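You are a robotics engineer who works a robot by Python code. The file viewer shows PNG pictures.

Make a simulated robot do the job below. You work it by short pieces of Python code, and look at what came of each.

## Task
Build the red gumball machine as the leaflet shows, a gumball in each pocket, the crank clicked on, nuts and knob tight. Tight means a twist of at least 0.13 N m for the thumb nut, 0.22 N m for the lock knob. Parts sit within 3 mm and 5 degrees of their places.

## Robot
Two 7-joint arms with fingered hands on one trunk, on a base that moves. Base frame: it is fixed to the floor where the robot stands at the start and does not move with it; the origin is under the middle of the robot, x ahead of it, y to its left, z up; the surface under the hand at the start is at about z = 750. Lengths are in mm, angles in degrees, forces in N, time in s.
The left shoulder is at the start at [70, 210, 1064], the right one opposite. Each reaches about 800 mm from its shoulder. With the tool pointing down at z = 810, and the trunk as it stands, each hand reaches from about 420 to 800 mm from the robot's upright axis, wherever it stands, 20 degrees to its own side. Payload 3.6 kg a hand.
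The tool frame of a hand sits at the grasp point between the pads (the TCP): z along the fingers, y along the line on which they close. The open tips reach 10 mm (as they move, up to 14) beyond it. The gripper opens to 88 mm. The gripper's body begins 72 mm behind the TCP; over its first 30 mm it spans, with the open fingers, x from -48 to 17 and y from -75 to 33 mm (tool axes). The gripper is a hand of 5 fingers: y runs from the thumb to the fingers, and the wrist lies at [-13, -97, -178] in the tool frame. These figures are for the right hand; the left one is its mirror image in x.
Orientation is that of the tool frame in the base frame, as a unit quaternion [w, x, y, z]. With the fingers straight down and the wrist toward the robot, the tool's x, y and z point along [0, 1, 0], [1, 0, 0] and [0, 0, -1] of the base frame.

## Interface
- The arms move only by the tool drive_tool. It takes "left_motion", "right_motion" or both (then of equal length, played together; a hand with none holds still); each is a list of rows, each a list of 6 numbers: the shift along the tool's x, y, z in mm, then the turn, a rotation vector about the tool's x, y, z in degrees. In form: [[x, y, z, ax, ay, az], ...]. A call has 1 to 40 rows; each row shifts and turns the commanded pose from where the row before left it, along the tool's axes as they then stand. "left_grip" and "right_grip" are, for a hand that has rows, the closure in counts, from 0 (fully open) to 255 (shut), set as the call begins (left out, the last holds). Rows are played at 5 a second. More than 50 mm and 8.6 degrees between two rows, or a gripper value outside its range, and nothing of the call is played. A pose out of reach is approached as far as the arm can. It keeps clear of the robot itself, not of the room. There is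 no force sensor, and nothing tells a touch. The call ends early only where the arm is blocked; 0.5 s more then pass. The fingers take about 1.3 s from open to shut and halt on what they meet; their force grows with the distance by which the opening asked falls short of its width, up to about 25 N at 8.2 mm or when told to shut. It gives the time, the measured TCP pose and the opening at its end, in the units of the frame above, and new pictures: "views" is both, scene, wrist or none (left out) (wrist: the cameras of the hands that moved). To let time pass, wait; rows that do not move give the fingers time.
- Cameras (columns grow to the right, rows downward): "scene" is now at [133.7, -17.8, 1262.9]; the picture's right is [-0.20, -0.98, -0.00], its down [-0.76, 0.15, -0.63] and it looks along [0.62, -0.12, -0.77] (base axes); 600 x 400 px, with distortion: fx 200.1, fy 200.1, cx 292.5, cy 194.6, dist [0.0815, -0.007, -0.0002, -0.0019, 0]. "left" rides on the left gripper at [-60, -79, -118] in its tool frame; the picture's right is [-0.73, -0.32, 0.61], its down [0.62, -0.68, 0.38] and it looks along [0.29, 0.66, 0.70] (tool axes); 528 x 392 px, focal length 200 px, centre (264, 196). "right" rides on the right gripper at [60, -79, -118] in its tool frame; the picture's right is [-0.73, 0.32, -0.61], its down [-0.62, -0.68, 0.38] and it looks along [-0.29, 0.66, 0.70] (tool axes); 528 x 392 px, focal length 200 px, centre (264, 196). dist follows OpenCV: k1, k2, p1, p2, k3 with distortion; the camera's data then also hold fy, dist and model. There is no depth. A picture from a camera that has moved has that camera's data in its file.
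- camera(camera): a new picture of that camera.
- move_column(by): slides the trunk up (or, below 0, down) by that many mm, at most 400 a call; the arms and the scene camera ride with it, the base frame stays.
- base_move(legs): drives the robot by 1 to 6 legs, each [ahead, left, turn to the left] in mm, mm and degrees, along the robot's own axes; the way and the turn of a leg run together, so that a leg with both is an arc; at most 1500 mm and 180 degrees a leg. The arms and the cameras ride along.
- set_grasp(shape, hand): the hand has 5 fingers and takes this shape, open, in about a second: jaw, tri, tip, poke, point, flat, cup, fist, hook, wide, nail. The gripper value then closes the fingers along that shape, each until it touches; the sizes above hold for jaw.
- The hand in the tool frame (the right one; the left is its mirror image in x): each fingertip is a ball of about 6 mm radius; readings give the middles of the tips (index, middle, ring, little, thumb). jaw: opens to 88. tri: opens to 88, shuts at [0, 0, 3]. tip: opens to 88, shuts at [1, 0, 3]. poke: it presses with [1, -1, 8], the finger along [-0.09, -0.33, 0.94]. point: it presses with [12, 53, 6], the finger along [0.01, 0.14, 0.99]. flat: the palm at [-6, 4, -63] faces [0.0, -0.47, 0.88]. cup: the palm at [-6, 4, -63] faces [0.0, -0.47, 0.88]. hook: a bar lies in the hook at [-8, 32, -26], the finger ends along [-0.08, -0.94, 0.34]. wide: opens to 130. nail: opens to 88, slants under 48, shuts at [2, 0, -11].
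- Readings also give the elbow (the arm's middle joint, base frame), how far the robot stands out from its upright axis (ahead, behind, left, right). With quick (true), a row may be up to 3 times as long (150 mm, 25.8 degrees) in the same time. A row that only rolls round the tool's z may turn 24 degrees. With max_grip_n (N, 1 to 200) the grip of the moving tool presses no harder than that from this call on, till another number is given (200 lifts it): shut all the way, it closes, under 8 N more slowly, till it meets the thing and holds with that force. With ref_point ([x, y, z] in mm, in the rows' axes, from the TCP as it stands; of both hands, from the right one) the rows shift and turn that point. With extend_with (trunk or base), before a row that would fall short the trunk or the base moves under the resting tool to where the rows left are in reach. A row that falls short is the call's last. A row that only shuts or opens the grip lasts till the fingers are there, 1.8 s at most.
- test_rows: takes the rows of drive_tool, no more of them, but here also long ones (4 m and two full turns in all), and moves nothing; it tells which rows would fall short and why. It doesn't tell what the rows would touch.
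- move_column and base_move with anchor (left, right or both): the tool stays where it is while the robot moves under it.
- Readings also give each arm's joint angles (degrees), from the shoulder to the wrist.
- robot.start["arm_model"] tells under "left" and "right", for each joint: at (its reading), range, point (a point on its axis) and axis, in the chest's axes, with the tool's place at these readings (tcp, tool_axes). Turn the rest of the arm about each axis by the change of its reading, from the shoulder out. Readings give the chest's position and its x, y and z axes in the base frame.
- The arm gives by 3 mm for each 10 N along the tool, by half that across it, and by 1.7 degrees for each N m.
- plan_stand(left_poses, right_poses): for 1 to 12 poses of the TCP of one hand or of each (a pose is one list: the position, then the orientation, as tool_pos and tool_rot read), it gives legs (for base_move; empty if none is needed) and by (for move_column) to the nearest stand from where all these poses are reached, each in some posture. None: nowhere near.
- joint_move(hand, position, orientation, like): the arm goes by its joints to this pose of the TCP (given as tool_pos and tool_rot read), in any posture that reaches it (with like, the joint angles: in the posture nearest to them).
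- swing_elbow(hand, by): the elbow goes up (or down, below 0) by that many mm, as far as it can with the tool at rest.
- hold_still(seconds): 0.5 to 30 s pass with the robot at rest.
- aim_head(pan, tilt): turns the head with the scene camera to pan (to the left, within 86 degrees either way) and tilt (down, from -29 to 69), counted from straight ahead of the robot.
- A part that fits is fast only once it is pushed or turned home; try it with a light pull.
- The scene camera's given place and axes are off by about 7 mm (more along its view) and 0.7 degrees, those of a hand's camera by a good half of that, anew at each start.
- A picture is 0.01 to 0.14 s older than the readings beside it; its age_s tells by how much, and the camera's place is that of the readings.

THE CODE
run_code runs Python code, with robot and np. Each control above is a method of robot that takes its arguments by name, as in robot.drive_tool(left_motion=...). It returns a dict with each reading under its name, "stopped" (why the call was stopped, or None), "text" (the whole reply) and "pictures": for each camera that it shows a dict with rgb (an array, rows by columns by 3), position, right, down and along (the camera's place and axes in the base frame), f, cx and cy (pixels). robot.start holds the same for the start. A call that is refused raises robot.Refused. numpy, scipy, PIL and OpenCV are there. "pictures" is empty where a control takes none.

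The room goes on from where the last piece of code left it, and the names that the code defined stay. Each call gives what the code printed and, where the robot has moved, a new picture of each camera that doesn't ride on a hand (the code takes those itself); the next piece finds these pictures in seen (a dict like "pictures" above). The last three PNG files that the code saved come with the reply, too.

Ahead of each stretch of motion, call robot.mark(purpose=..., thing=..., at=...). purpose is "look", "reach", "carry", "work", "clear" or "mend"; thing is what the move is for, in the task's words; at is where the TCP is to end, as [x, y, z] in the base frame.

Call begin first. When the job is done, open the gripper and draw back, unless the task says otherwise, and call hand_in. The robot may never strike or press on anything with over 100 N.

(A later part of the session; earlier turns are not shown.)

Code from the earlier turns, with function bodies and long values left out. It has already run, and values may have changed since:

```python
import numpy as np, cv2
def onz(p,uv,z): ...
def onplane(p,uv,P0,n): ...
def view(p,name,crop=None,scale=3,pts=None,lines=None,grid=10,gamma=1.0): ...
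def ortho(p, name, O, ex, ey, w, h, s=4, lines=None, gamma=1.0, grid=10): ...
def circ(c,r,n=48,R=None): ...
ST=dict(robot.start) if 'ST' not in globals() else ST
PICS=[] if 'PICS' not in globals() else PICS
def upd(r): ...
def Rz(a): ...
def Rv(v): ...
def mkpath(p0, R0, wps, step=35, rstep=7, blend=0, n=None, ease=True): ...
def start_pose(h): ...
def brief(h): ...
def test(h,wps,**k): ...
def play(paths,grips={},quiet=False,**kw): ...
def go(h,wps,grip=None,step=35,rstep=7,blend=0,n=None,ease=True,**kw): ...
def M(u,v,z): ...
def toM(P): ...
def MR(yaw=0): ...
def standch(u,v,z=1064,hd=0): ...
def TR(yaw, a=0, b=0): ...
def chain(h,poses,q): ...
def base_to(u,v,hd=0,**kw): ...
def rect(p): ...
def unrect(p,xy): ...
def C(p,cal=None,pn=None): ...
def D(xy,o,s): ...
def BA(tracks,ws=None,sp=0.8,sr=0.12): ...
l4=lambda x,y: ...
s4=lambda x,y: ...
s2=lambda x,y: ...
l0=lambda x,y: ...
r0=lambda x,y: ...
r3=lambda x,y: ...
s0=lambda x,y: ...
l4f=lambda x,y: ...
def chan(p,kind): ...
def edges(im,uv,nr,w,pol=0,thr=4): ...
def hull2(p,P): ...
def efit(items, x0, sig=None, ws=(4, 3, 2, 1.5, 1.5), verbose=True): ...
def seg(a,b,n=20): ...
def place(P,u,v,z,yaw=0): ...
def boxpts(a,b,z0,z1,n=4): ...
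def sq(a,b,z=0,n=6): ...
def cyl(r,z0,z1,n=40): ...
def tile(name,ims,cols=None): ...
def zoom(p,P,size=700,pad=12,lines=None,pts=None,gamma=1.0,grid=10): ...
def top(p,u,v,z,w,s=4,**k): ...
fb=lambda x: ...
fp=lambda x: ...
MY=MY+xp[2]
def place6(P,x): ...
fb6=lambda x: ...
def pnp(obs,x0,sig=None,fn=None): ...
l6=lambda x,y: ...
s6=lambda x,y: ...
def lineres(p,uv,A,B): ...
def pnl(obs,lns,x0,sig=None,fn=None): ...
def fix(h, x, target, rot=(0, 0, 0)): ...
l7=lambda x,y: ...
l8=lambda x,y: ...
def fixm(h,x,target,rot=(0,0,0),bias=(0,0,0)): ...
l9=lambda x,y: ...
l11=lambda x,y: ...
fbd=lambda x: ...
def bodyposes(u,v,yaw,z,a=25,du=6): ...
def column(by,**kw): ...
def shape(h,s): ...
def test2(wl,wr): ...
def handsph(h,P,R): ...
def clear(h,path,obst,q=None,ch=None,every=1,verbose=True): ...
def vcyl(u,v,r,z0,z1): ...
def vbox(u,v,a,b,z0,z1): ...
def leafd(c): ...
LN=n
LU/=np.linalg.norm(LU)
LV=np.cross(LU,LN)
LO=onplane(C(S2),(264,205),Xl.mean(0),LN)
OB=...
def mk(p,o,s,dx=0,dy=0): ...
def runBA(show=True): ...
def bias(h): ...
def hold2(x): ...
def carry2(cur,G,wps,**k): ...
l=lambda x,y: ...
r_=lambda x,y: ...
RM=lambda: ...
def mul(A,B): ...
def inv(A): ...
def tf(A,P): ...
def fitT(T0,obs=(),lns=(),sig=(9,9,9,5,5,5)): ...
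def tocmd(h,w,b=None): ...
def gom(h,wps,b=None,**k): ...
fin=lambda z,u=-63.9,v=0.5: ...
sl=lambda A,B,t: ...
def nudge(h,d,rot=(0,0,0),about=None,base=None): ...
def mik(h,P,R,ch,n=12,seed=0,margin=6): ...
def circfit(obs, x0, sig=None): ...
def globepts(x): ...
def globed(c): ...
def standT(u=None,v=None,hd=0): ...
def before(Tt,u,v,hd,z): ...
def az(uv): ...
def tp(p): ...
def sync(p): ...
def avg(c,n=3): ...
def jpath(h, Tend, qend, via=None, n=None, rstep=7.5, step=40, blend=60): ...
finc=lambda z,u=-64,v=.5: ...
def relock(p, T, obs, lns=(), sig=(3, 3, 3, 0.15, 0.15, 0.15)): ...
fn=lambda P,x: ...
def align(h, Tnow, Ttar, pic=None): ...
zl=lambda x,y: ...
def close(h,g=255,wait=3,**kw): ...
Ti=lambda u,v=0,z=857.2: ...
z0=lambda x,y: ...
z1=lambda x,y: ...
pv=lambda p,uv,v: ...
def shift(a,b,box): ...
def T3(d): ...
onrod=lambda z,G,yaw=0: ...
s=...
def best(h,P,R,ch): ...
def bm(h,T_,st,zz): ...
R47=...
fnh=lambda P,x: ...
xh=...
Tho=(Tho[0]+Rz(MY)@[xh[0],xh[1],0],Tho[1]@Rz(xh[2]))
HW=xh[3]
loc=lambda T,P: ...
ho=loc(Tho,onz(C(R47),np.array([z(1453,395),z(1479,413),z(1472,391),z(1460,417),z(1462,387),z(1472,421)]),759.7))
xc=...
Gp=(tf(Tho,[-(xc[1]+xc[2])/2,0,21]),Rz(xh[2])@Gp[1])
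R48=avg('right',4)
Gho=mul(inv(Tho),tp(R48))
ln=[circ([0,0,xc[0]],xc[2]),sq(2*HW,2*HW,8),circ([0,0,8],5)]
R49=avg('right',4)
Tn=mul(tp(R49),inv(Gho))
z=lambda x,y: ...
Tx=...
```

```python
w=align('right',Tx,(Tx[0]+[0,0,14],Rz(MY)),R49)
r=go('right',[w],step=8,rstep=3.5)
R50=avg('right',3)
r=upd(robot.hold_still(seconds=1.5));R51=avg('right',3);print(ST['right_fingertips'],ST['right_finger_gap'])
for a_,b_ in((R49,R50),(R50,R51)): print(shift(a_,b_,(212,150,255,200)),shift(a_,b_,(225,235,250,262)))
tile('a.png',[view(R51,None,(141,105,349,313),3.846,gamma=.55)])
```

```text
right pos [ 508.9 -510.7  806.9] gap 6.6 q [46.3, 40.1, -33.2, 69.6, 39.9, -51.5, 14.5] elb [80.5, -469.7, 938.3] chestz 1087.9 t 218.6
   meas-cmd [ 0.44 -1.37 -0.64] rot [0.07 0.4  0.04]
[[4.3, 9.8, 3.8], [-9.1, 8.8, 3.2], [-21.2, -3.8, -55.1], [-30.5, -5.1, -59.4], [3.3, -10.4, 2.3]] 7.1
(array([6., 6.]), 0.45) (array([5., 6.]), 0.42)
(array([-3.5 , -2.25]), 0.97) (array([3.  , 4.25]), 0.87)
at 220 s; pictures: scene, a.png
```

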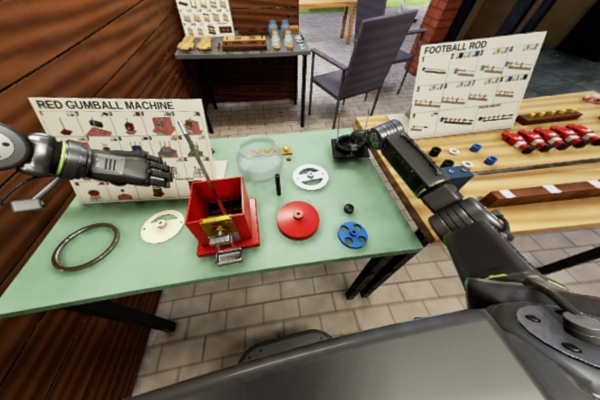

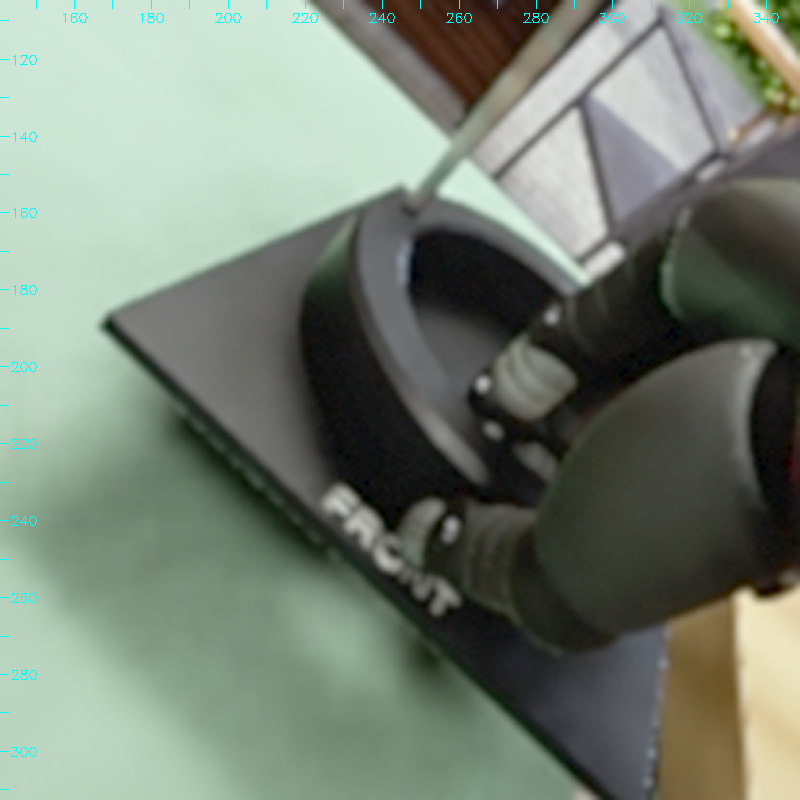

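```python
Tn=mul(tp(R51),inv(Gho))
Tx=fitT((Tx[0]+[0,0,10],Rz(MY)),[(R51,z(402,186),(HW,HW,8)),(R51,z(102,320),(-HW,HW,8)),(R51,z(412,208),(0,49,31))],[(R51,z(590,770),(-HW,HW,8),(-HW,-HW,8)),(R51,z(668,640),(-HW,-HW,8),(HW,-HW,8)),(R51,z(655,780),(-HW,-HW,8),(HW,-HW,8)),(R51,z(592,0),(0,49,31),(0,49,160))],sig=(30,30,30,30,30,30))
print(toM(tf(Tx,[[0,0,0],[60,60,0],[60,-60,0],[-60,60,0],[-60,-60,0],[68,68,4],[68,-68,4]])))
print(loc(tp(R51),tf(Tx,[[-54.7,0,8],[-54.7,0,31],[-43,0,31],[-43,0,8]])))
```

```text
pnl [ -2.17 -12.08  -1.62  -3.9    6.22 -14.97] sd [0.51 0.27 0.37 0.27 0.32 0.27] 
 res [-0.16 -1.71  0.95 -1.07 -1.39  2.32 -0.54 -0.68 -0.23  0.3 ]
[[ 254.23 -481.76  781.86]
 [ 327.08 -439.61  771.09]
 [ 296.61 -555.26  780.84]
 [ 211.85 -408.26  782.87]
 [ 181.38 -523.91  792.62]
 [ 337.26 -433.77  773.62]
 [ 302.73 -564.85  784.67]]
[[  3.11  -8.83  10.39]
 [  4.33  -1.72 -11.45]
 [  1.59   9.14  -8.06]
 [  0.37   2.03  13.78]]
at 220 s; pictures: none, as the robot has not moved
```

```python
robot.mark(purpose='mend',thing='hopper',at=M(60,-455,775).tolist())
w1=align('right',Tx,(M(225,-468,779),Rz(MY)@Rv([-1.5,2.5,-8])),R51);w2=align('right',Tx,(M(115,-455,770),Rz(MY)@Rv([0,-1,-2])),R51)
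pa=mkpath(*start_pose('right'),[w1,w2],22,4,20);clear('right',pa,OB)
t=test('right',pa);print(t[:100])
```

```text
right rows 9 ikerr 0.1 {'rod': (395, 3, 'hand12'), 'leaf': (421, 0, 'hand12'), 'globe': (222, 0, 'hand12'), 'hop': (17, 0, 'hand2'), 'sleeve': (226, 0, 'hand12'), 'body': (325, 0, 'hand12'), 'lid': (153, 6, 'hand12'), 'wall': (803, 0, 'upper'), 'table': (17, 8, 'hand3')} q [ 10  64 -21 105  49 -32  20]
every row is in reach
right fingertips at the last pose, as now bent (base frame): [[380.0, -465.0,
at 220 s; pictures: scene
```

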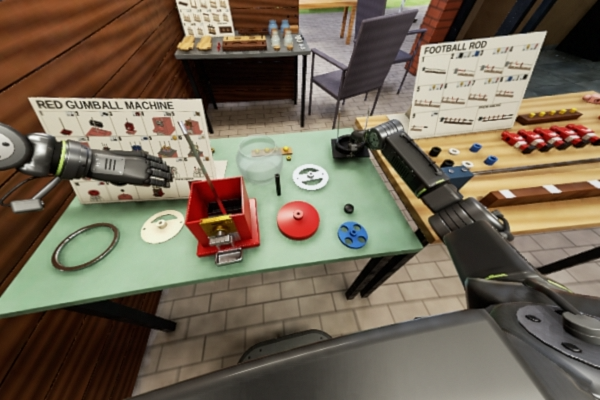

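```python
r=play({'right':pa})
R52=avg('right',2);S52=avg('scene',2)
Tn=mul(tp(R52),mul(inv(tp(R51)),Tx))
tile('a.png',[view(R52,None,(141,105,369,333),3.5,gamma=.55,lines=None),zoom(S52,[M(40,-380,752),M(190,-530,920)],798,gamma=.6)])
print(shift(R51,R52,(222,165,262,215)),shift(R51,R52,(222,230,250,255)))
```

```text
right pos [ 369.1 -468.4  790.3] gap 6.8 q [10.6, 65.5, -22.8, 105.4, 48.0, -31.6, 22.4] elb [-71.1, -531.6, 958.4] chestz 1088.5 t 222.6
   meas-cmd [-1.2  -0.05  0.18] rot [-0.09  0.39  0.15]
zoom 94 scene origin (312, 111) scale 8.312
(array([-6.,  6.]), 0.59) (array([-1.25,  6.  ]), 0.65)
at 223 s; pictures: scene, a.png
```

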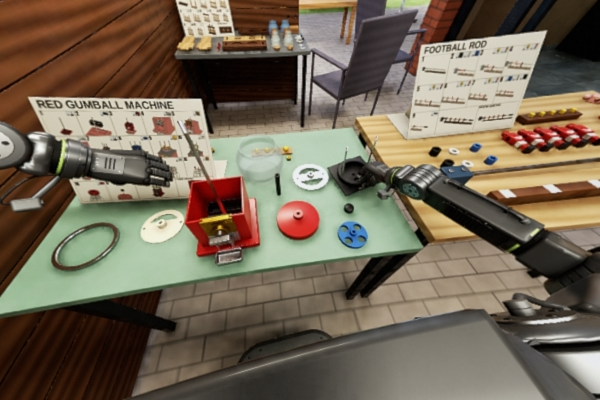

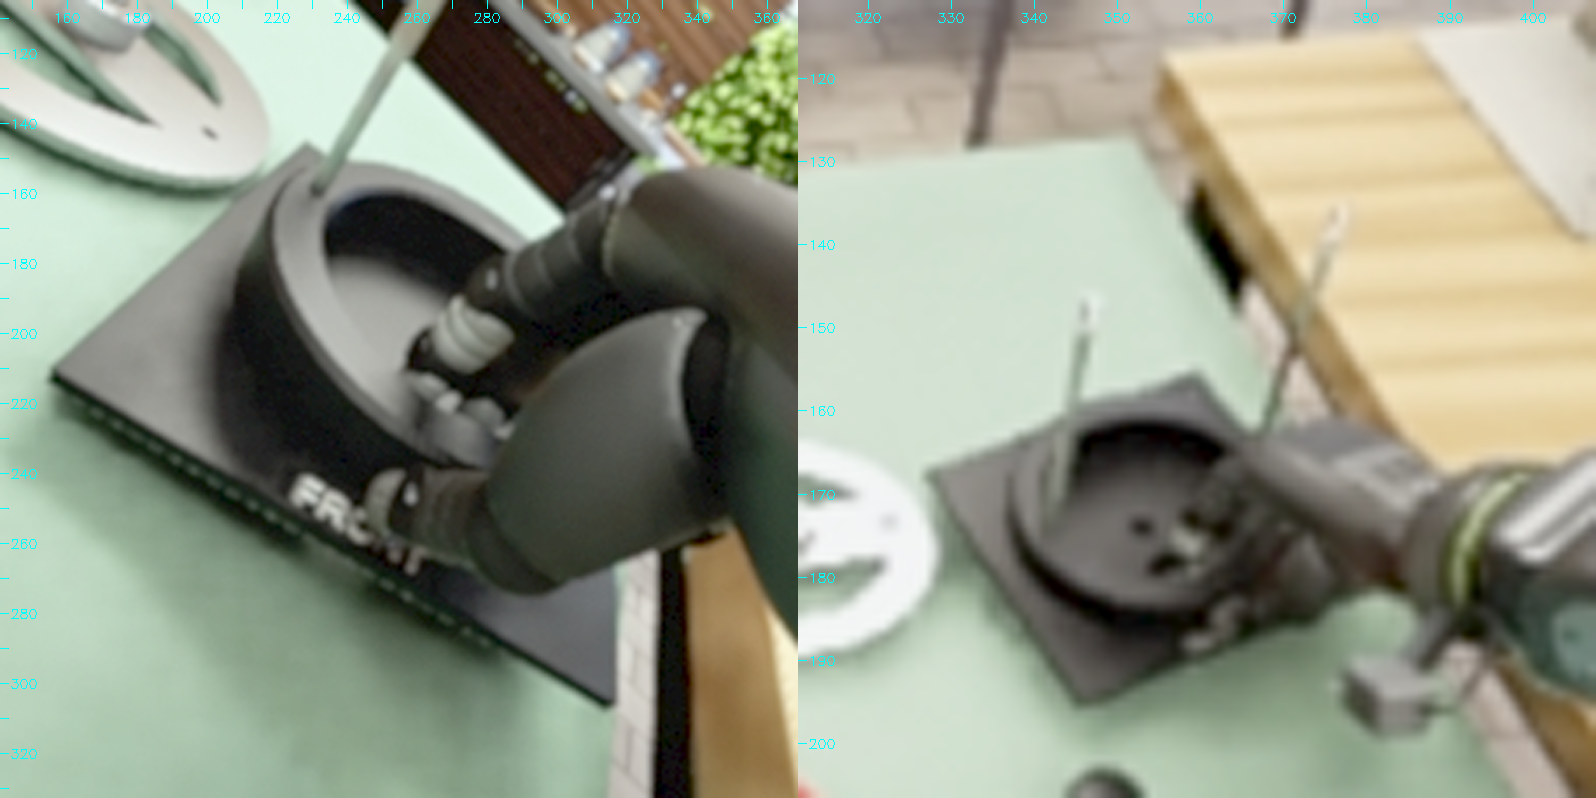

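```python
z=lambda x,y:D((x,y),(141,105),3.5)
Tx=fitT((M(115,-455,770),Rz(MY)),[(R52,z(305,142),(HW,HW,8)),(R52,z(52,370),(-HW,HW,8)),(R52,z(612,700),(-HW,-HW,8)),(R52,z(316,192),(0,49,31))],[(R52,z(437,0),(0,49,31),(0,49,160))],sig=(30,30,30,30,30,30))
print(toM(tf(Tx,[[0,0,0],[60,60,0],[60,-60,0],[-60,60,0],[-60,-60,0],[68,68,4],[-68,68,4]])))
```

```text
pnl [ 1.44  9.79 -1.18 -5.63 -4.84  8.8 ] sd [0.43 0.23 0.39 0.26 0.37 0.26] 
 res [-0.32 -1.04  0.62 -0.75  0.19  0.48 -0.38  1.49  0.42]
[[ 116.44 -445.21  768.82]
 [ 166.61 -376.8   767.16]
 [ 184.42 -494.81  779.65]
 [  48.45 -395.61  757.99]
 [  66.26 -513.62  770.47]
 [ 172.94 -367.32  770.91]
 [  39.02 -388.63  760.51]]
at 223 s; pictures: none, as the robot has not moved
```

```python
w1=align('right',Tx,(M(112,-457,764),Rz(MY)@Rv([-1.5,-1,2])),R52);w2=align('right',Tx,(M(112,-458,750),Rz(MY)@Rv([0,1.5,1])),R52)
r=go('right',[w1+(6,),w2+(5,)],rstep=3)
R53=avg('right',2)
r=play({'right':[start_pose('right')]*5},{'right':160})
R54=avg('right',4)
tile('a.png',[view(p,None,(131,105,359,333),3.5,gamma=.55) for p in(R53,R54)])
```

```text
right pos [ 363.  -477.1  776.6] gap 5.2 q [10.4, 63.3, -21.0, 103.6, 48.3, -37.8, 29.8] elb [-67.5, -522.2, 948.5] chestz 1088.5 t 224.5
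   meas-cmd [-3.16 -1.36  0.23] rot [-0.11 -0.18  0.04]
right pos [ 362.9 -477.   776.8] gap 31.5 q [10.5, 63.3, -21.0, 103.5, 48.4, -37.8, 29.7] elb [-70.7, -525.3, 948.3] chestz 1088.5 t 226.9
   meas-cmd [-3.26 -1.26  0.43] rot [ 0.06 -0.04  0.08]
at 227 s; pictures: scene, a.png
```

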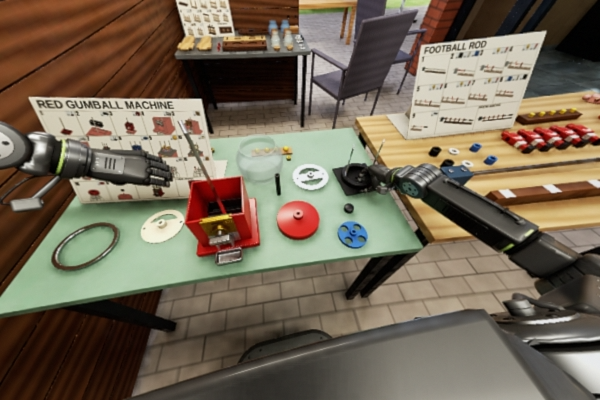

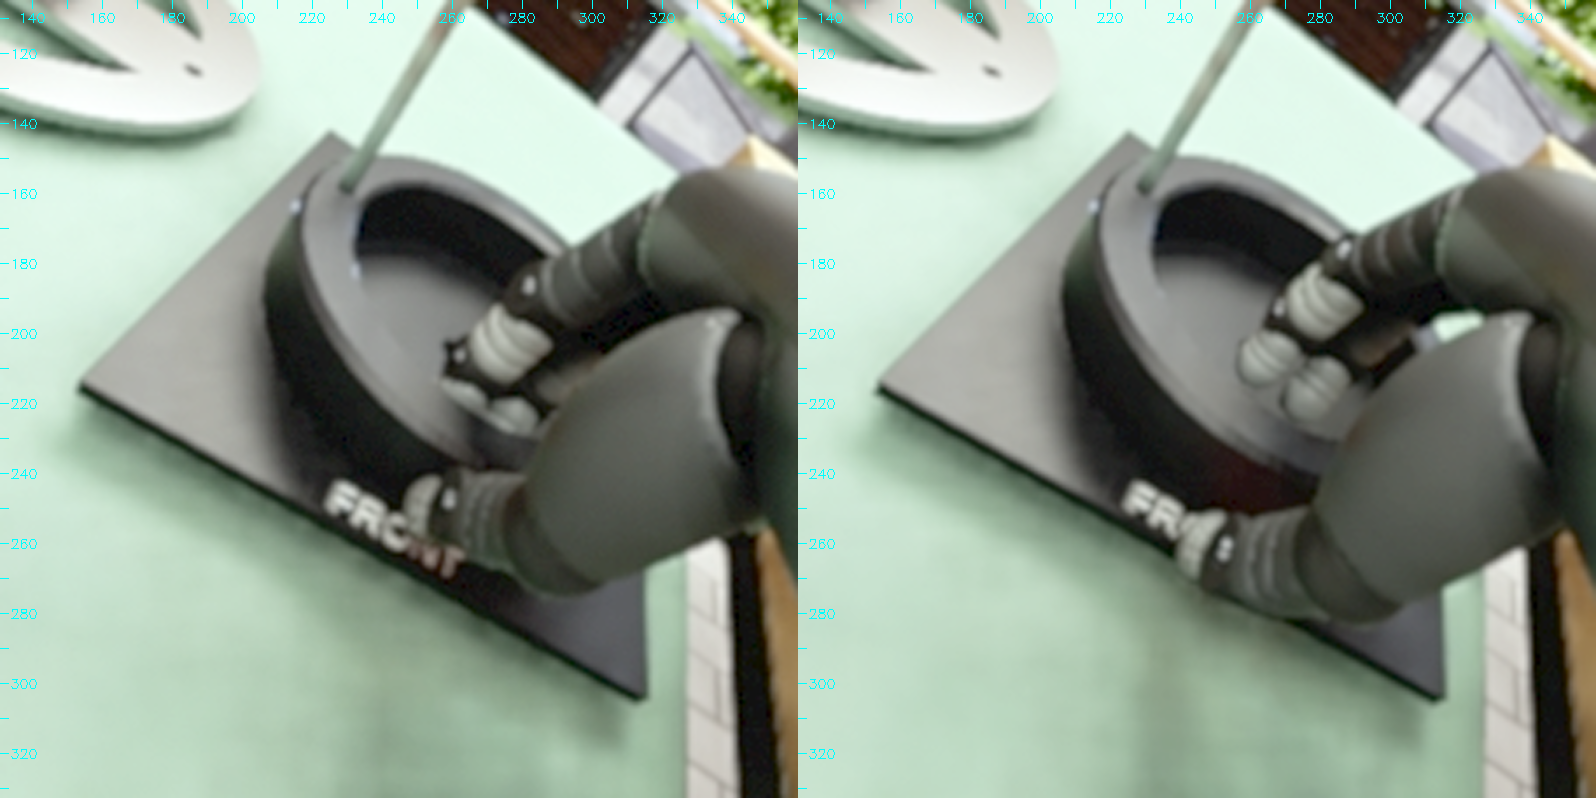

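```python
z=lambda x,y:D((x-798,y),(131,105),3.5)
Tho=fitT((M(112,-458,751.7),Rz(MY)),[(R54,z(1130,130),(HW,HW,8)),(R54,z(877,384),(-HW,HW,8)),(R54,z(1444,695),(-HW,-HW,8)),(R54,z(1144,190),(0,49,31))],sig=(30,30,1,.1,.1,30))
hop2=lambda T,a=45,zp=22.5:{h:(tf(T,[-1,s*49,zp]),T[1]@Rz(-MY)@TR(-s*90,s*a)) for h,s in(('left',1),('right',-1))}
HG=hop2(Tho)
for st in [(-440,-200,0),(-440,-240,0),(-430,-200,-10),(-450,-280,0)]:
    for zz in(1100,1200):
        ch=standch(st[0],st[1],zz,st[2]);o=best('left',*HG['left'],ch);print(st,zz,bm('left',HG['left'],st,zz),bm('right',HG['right'],st,zz),toM(o[2][3]) if o else '')
for st in [(-510,-40,10),(-500,-40,0),(-480,-100,0),(-470,-200,0)]:
    for zz in(1300,1390): print(st,zz,[bm(h,hop2((M(0,0,zb),Rz(MY)))[h],st,zz) for h in('left','right') for zb in(1120,893)])
```

```text
pnl [-1.16 -0.15  0.41  0.01 -0.02  2.71] sd [0.32 0.21 0.31 0.05 0.05 0.19] 
 res [-0.73 -0.11  0.69 -1.21  0.52  0.38 -1.18  1.51]
(-440, -200, 0) 1100  18  22 [-98.7  -44.39 969.92]
(-440, -200, 0) 1200  12  22 [-143.24  -77.37 1014.18]
(-440, -240, 0) 1100  22  22 [-90.45 -43.58 976.52]
(-440, -240, 0) 1200  21  22 [-138.59  -70.6  1003.76]
(-430, -200, -10) 1100  22  22 [-48.74 -33.93 970.45]
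(-430, -200, -10) 1200  22  22 [ -81.98  -55.9  1020.22]
(-450, -280, 0) 1100  22  22 [-101.56  -46.58  975.  ]
(-450, -280, 0) 1200  22  22 [-129.51  -74.68 1024.01]
(-510, -40, 10) 1300 [' 22', ' 22', ' 13', ' 22']
(-510, -40, 10) 1390 [' 22', ' 22', ' 18', ' 22']
(-500, -40, 0) 1300 [' 16', ' 22', ' 20', ' 22']
(-500, -40, 0) 1390 [' 21', ' 22', ' 22', ' 22']
(-480, -100, 0) 1300 [' 12', ' 22', ' 21', ' 22']
(-480, -100, 0) 1390 [' 17', ' 22', ' 22', ' 22']
(-470, -200, 0) 1300 [' 16', ' 22', ' 22', ' 22']
(-470, -200, 0) 1390 [' 20', ' 22', ' 22', ' 22']
at 227 s; pictures: none, as the robot has not moved
```

```python
import inspect,time
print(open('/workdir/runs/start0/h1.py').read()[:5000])
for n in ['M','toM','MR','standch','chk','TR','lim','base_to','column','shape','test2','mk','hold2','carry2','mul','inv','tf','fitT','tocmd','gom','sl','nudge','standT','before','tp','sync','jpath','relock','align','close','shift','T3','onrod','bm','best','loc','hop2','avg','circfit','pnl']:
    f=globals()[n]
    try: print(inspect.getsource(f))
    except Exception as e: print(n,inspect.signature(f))
print(brief('left'));print(brief('right'))
print(Tho, OB.keys())
```

```text
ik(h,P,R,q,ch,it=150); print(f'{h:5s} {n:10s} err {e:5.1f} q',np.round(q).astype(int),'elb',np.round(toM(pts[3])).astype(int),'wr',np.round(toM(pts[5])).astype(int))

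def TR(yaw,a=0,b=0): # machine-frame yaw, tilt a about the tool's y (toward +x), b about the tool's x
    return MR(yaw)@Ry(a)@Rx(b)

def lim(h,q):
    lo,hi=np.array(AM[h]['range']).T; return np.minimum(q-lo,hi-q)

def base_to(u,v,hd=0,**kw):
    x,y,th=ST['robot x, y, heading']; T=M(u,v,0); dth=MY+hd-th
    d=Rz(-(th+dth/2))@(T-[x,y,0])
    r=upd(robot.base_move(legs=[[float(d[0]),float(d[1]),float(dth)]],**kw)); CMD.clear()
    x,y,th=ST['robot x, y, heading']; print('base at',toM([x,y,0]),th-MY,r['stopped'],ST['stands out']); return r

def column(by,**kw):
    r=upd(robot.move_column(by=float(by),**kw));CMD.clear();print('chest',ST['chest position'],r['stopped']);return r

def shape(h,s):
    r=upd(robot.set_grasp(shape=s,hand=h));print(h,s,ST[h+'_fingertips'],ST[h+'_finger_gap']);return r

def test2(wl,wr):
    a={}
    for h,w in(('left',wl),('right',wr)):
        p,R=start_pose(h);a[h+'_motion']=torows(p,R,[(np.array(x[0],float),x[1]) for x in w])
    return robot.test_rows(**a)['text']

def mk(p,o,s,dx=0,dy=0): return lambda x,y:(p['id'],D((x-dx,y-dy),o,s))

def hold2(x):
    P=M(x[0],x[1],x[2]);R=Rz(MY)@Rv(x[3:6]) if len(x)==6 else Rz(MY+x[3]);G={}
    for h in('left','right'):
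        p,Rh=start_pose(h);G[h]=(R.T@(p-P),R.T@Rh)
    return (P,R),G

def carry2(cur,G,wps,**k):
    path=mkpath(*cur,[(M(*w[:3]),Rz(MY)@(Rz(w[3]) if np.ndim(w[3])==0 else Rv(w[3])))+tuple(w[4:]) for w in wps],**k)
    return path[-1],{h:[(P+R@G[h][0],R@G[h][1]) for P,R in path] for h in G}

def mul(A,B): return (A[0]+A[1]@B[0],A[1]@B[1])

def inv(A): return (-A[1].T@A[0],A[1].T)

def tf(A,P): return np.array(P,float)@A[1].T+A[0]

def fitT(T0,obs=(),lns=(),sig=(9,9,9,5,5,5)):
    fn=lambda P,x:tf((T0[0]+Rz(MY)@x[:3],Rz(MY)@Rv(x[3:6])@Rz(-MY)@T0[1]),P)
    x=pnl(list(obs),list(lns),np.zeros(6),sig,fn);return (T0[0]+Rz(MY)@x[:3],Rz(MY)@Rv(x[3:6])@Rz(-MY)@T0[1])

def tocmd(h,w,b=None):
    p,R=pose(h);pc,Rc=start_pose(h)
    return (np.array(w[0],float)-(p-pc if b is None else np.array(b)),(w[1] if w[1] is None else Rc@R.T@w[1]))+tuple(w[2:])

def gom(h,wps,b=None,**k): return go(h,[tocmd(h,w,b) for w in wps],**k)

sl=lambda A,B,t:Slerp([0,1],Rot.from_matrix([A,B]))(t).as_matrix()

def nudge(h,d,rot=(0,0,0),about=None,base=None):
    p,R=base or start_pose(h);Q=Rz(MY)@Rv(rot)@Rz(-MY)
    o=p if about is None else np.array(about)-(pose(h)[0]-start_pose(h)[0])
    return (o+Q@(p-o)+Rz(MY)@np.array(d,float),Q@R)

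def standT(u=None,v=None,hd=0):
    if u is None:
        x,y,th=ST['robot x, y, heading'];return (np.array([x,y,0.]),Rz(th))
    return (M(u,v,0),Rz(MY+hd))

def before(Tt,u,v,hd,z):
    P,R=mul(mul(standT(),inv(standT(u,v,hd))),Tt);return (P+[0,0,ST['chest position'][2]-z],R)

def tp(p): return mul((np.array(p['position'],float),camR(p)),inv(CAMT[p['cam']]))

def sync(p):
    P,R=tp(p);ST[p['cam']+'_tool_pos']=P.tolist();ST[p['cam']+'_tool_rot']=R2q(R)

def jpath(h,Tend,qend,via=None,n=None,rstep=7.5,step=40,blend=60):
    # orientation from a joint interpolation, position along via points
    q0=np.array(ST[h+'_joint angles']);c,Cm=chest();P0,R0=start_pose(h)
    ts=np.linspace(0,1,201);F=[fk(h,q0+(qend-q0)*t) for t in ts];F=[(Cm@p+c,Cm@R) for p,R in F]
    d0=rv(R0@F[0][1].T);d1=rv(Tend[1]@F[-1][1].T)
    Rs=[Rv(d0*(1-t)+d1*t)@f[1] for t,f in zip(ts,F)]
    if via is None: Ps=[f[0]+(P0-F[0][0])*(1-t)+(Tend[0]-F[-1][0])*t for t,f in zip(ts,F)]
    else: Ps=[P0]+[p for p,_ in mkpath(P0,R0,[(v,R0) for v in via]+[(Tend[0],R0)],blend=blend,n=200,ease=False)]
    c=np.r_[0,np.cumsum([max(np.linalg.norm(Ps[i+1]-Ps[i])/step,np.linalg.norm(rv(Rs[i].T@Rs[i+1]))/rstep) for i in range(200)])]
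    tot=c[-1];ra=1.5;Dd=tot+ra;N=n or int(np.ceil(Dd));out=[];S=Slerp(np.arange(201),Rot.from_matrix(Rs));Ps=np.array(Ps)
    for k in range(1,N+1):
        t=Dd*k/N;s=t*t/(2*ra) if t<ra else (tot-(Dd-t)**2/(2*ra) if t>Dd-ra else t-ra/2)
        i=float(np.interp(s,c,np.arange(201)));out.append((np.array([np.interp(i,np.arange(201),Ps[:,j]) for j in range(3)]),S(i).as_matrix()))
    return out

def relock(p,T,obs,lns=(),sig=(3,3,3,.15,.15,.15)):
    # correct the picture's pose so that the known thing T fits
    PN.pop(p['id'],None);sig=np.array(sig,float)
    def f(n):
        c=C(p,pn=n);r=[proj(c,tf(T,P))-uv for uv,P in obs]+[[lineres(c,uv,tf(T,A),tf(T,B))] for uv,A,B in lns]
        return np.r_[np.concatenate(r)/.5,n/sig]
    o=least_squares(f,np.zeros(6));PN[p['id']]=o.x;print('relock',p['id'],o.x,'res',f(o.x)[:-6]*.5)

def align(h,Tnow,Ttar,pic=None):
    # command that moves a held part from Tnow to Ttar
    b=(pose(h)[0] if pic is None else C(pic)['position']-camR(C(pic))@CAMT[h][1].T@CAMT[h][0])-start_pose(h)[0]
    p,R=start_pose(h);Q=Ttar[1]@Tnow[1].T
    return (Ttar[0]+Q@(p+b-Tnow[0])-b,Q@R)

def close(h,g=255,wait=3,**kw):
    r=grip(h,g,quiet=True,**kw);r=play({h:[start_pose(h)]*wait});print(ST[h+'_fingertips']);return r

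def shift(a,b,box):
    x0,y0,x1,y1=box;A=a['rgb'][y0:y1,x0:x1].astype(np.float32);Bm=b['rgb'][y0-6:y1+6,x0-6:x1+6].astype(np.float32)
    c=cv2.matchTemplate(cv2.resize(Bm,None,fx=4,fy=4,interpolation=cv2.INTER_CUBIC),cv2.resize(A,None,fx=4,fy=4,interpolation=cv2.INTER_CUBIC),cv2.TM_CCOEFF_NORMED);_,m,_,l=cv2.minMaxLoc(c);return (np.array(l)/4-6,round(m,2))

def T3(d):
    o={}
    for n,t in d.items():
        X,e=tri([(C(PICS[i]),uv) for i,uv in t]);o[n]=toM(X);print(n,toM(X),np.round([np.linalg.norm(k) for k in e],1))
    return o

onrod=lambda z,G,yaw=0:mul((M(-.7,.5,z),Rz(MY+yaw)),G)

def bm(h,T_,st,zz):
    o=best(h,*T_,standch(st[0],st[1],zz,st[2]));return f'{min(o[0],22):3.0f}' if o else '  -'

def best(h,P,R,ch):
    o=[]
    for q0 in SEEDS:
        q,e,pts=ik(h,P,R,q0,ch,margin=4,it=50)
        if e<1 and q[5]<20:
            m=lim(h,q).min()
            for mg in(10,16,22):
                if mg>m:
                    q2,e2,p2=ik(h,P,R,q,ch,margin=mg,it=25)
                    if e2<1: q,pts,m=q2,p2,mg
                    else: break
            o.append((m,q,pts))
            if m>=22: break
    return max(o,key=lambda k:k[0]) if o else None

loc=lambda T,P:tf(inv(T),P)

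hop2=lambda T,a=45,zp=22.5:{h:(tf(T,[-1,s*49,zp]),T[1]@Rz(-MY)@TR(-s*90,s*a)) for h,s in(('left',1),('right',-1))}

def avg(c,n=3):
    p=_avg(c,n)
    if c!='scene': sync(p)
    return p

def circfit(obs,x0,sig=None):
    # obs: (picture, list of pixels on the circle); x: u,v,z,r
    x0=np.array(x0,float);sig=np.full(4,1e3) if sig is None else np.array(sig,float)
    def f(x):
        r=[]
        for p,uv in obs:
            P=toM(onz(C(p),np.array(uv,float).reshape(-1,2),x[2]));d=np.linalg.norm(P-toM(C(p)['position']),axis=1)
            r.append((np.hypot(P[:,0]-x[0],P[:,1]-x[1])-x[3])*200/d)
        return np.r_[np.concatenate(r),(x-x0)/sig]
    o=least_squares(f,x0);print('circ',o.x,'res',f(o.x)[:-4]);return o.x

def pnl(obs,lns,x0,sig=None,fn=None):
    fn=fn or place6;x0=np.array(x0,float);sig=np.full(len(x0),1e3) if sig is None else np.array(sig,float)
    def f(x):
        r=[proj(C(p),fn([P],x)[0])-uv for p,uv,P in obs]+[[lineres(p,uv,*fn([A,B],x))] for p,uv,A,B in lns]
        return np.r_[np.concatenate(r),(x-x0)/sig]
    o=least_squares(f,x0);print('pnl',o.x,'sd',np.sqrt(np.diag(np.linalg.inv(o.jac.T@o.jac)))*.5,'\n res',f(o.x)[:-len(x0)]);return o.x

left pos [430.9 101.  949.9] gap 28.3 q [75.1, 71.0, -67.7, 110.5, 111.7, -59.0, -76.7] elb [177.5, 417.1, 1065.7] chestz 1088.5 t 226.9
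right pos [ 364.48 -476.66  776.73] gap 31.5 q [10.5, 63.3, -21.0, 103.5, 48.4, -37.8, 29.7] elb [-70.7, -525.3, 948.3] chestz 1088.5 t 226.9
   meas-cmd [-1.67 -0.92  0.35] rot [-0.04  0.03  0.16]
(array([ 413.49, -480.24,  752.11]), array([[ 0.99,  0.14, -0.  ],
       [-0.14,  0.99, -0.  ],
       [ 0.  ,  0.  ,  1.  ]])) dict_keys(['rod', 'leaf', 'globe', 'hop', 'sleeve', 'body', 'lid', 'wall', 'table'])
at 227 s; pictures: none, as the robot has not moved
```

```python
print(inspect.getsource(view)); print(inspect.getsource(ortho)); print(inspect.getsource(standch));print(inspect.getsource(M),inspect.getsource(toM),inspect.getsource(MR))
s=avg('scene'); l=avg('left'); r_=avg('right')
view(s,'a.png',None,3)
tile('b.png',[view(l,None,None,1.8),view(r_,None,None,1.8)])
print([(p['id'],p['cam']) for p in PICS][:12], len(PICS))
print(LO,LU,LV,LN)
```

```text
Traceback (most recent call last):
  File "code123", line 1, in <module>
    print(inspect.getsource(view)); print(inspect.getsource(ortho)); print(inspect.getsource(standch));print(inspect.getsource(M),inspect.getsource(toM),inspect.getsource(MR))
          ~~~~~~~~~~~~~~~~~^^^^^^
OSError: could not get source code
at 227 s; pictures: none, as the robot has not moved
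```

```python
s=avg('scene'); l=avg('left'); r_=avg('right')
view(s,'a.png',None,3)
tile('b.png',[view(l,None,None,1.8),view(r_,None,None,1.8)])
print([(p['id'],p['cam']) for p in PICS][:12], len(PICS))
print(LO,LU,LV,LN)
for i in (3,5):
    pass
tile('c.png',[ortho(C(PICS[3]),None,LO+205*LU+150*LV,LU,LV,420,310,4.5)])
```

```text
[(0, 'scene'), (1, 'left'), (2, 'right'), (3, 'left'), (4, 'scene'), (5, 'left'), (6, 'scene'), (7, 'scene'), (8, 'left'), (9, 'right'), (10, 'scene'), (11, 'left')] 100
[515.41  -0.86 754.76] [ 0.31  0.95 -0.  ] [ 0.48 -0.15  0.86] [-0.82  0.27  0.5 ]
at 227 s; pictures: a.png, b.png, c.png
```

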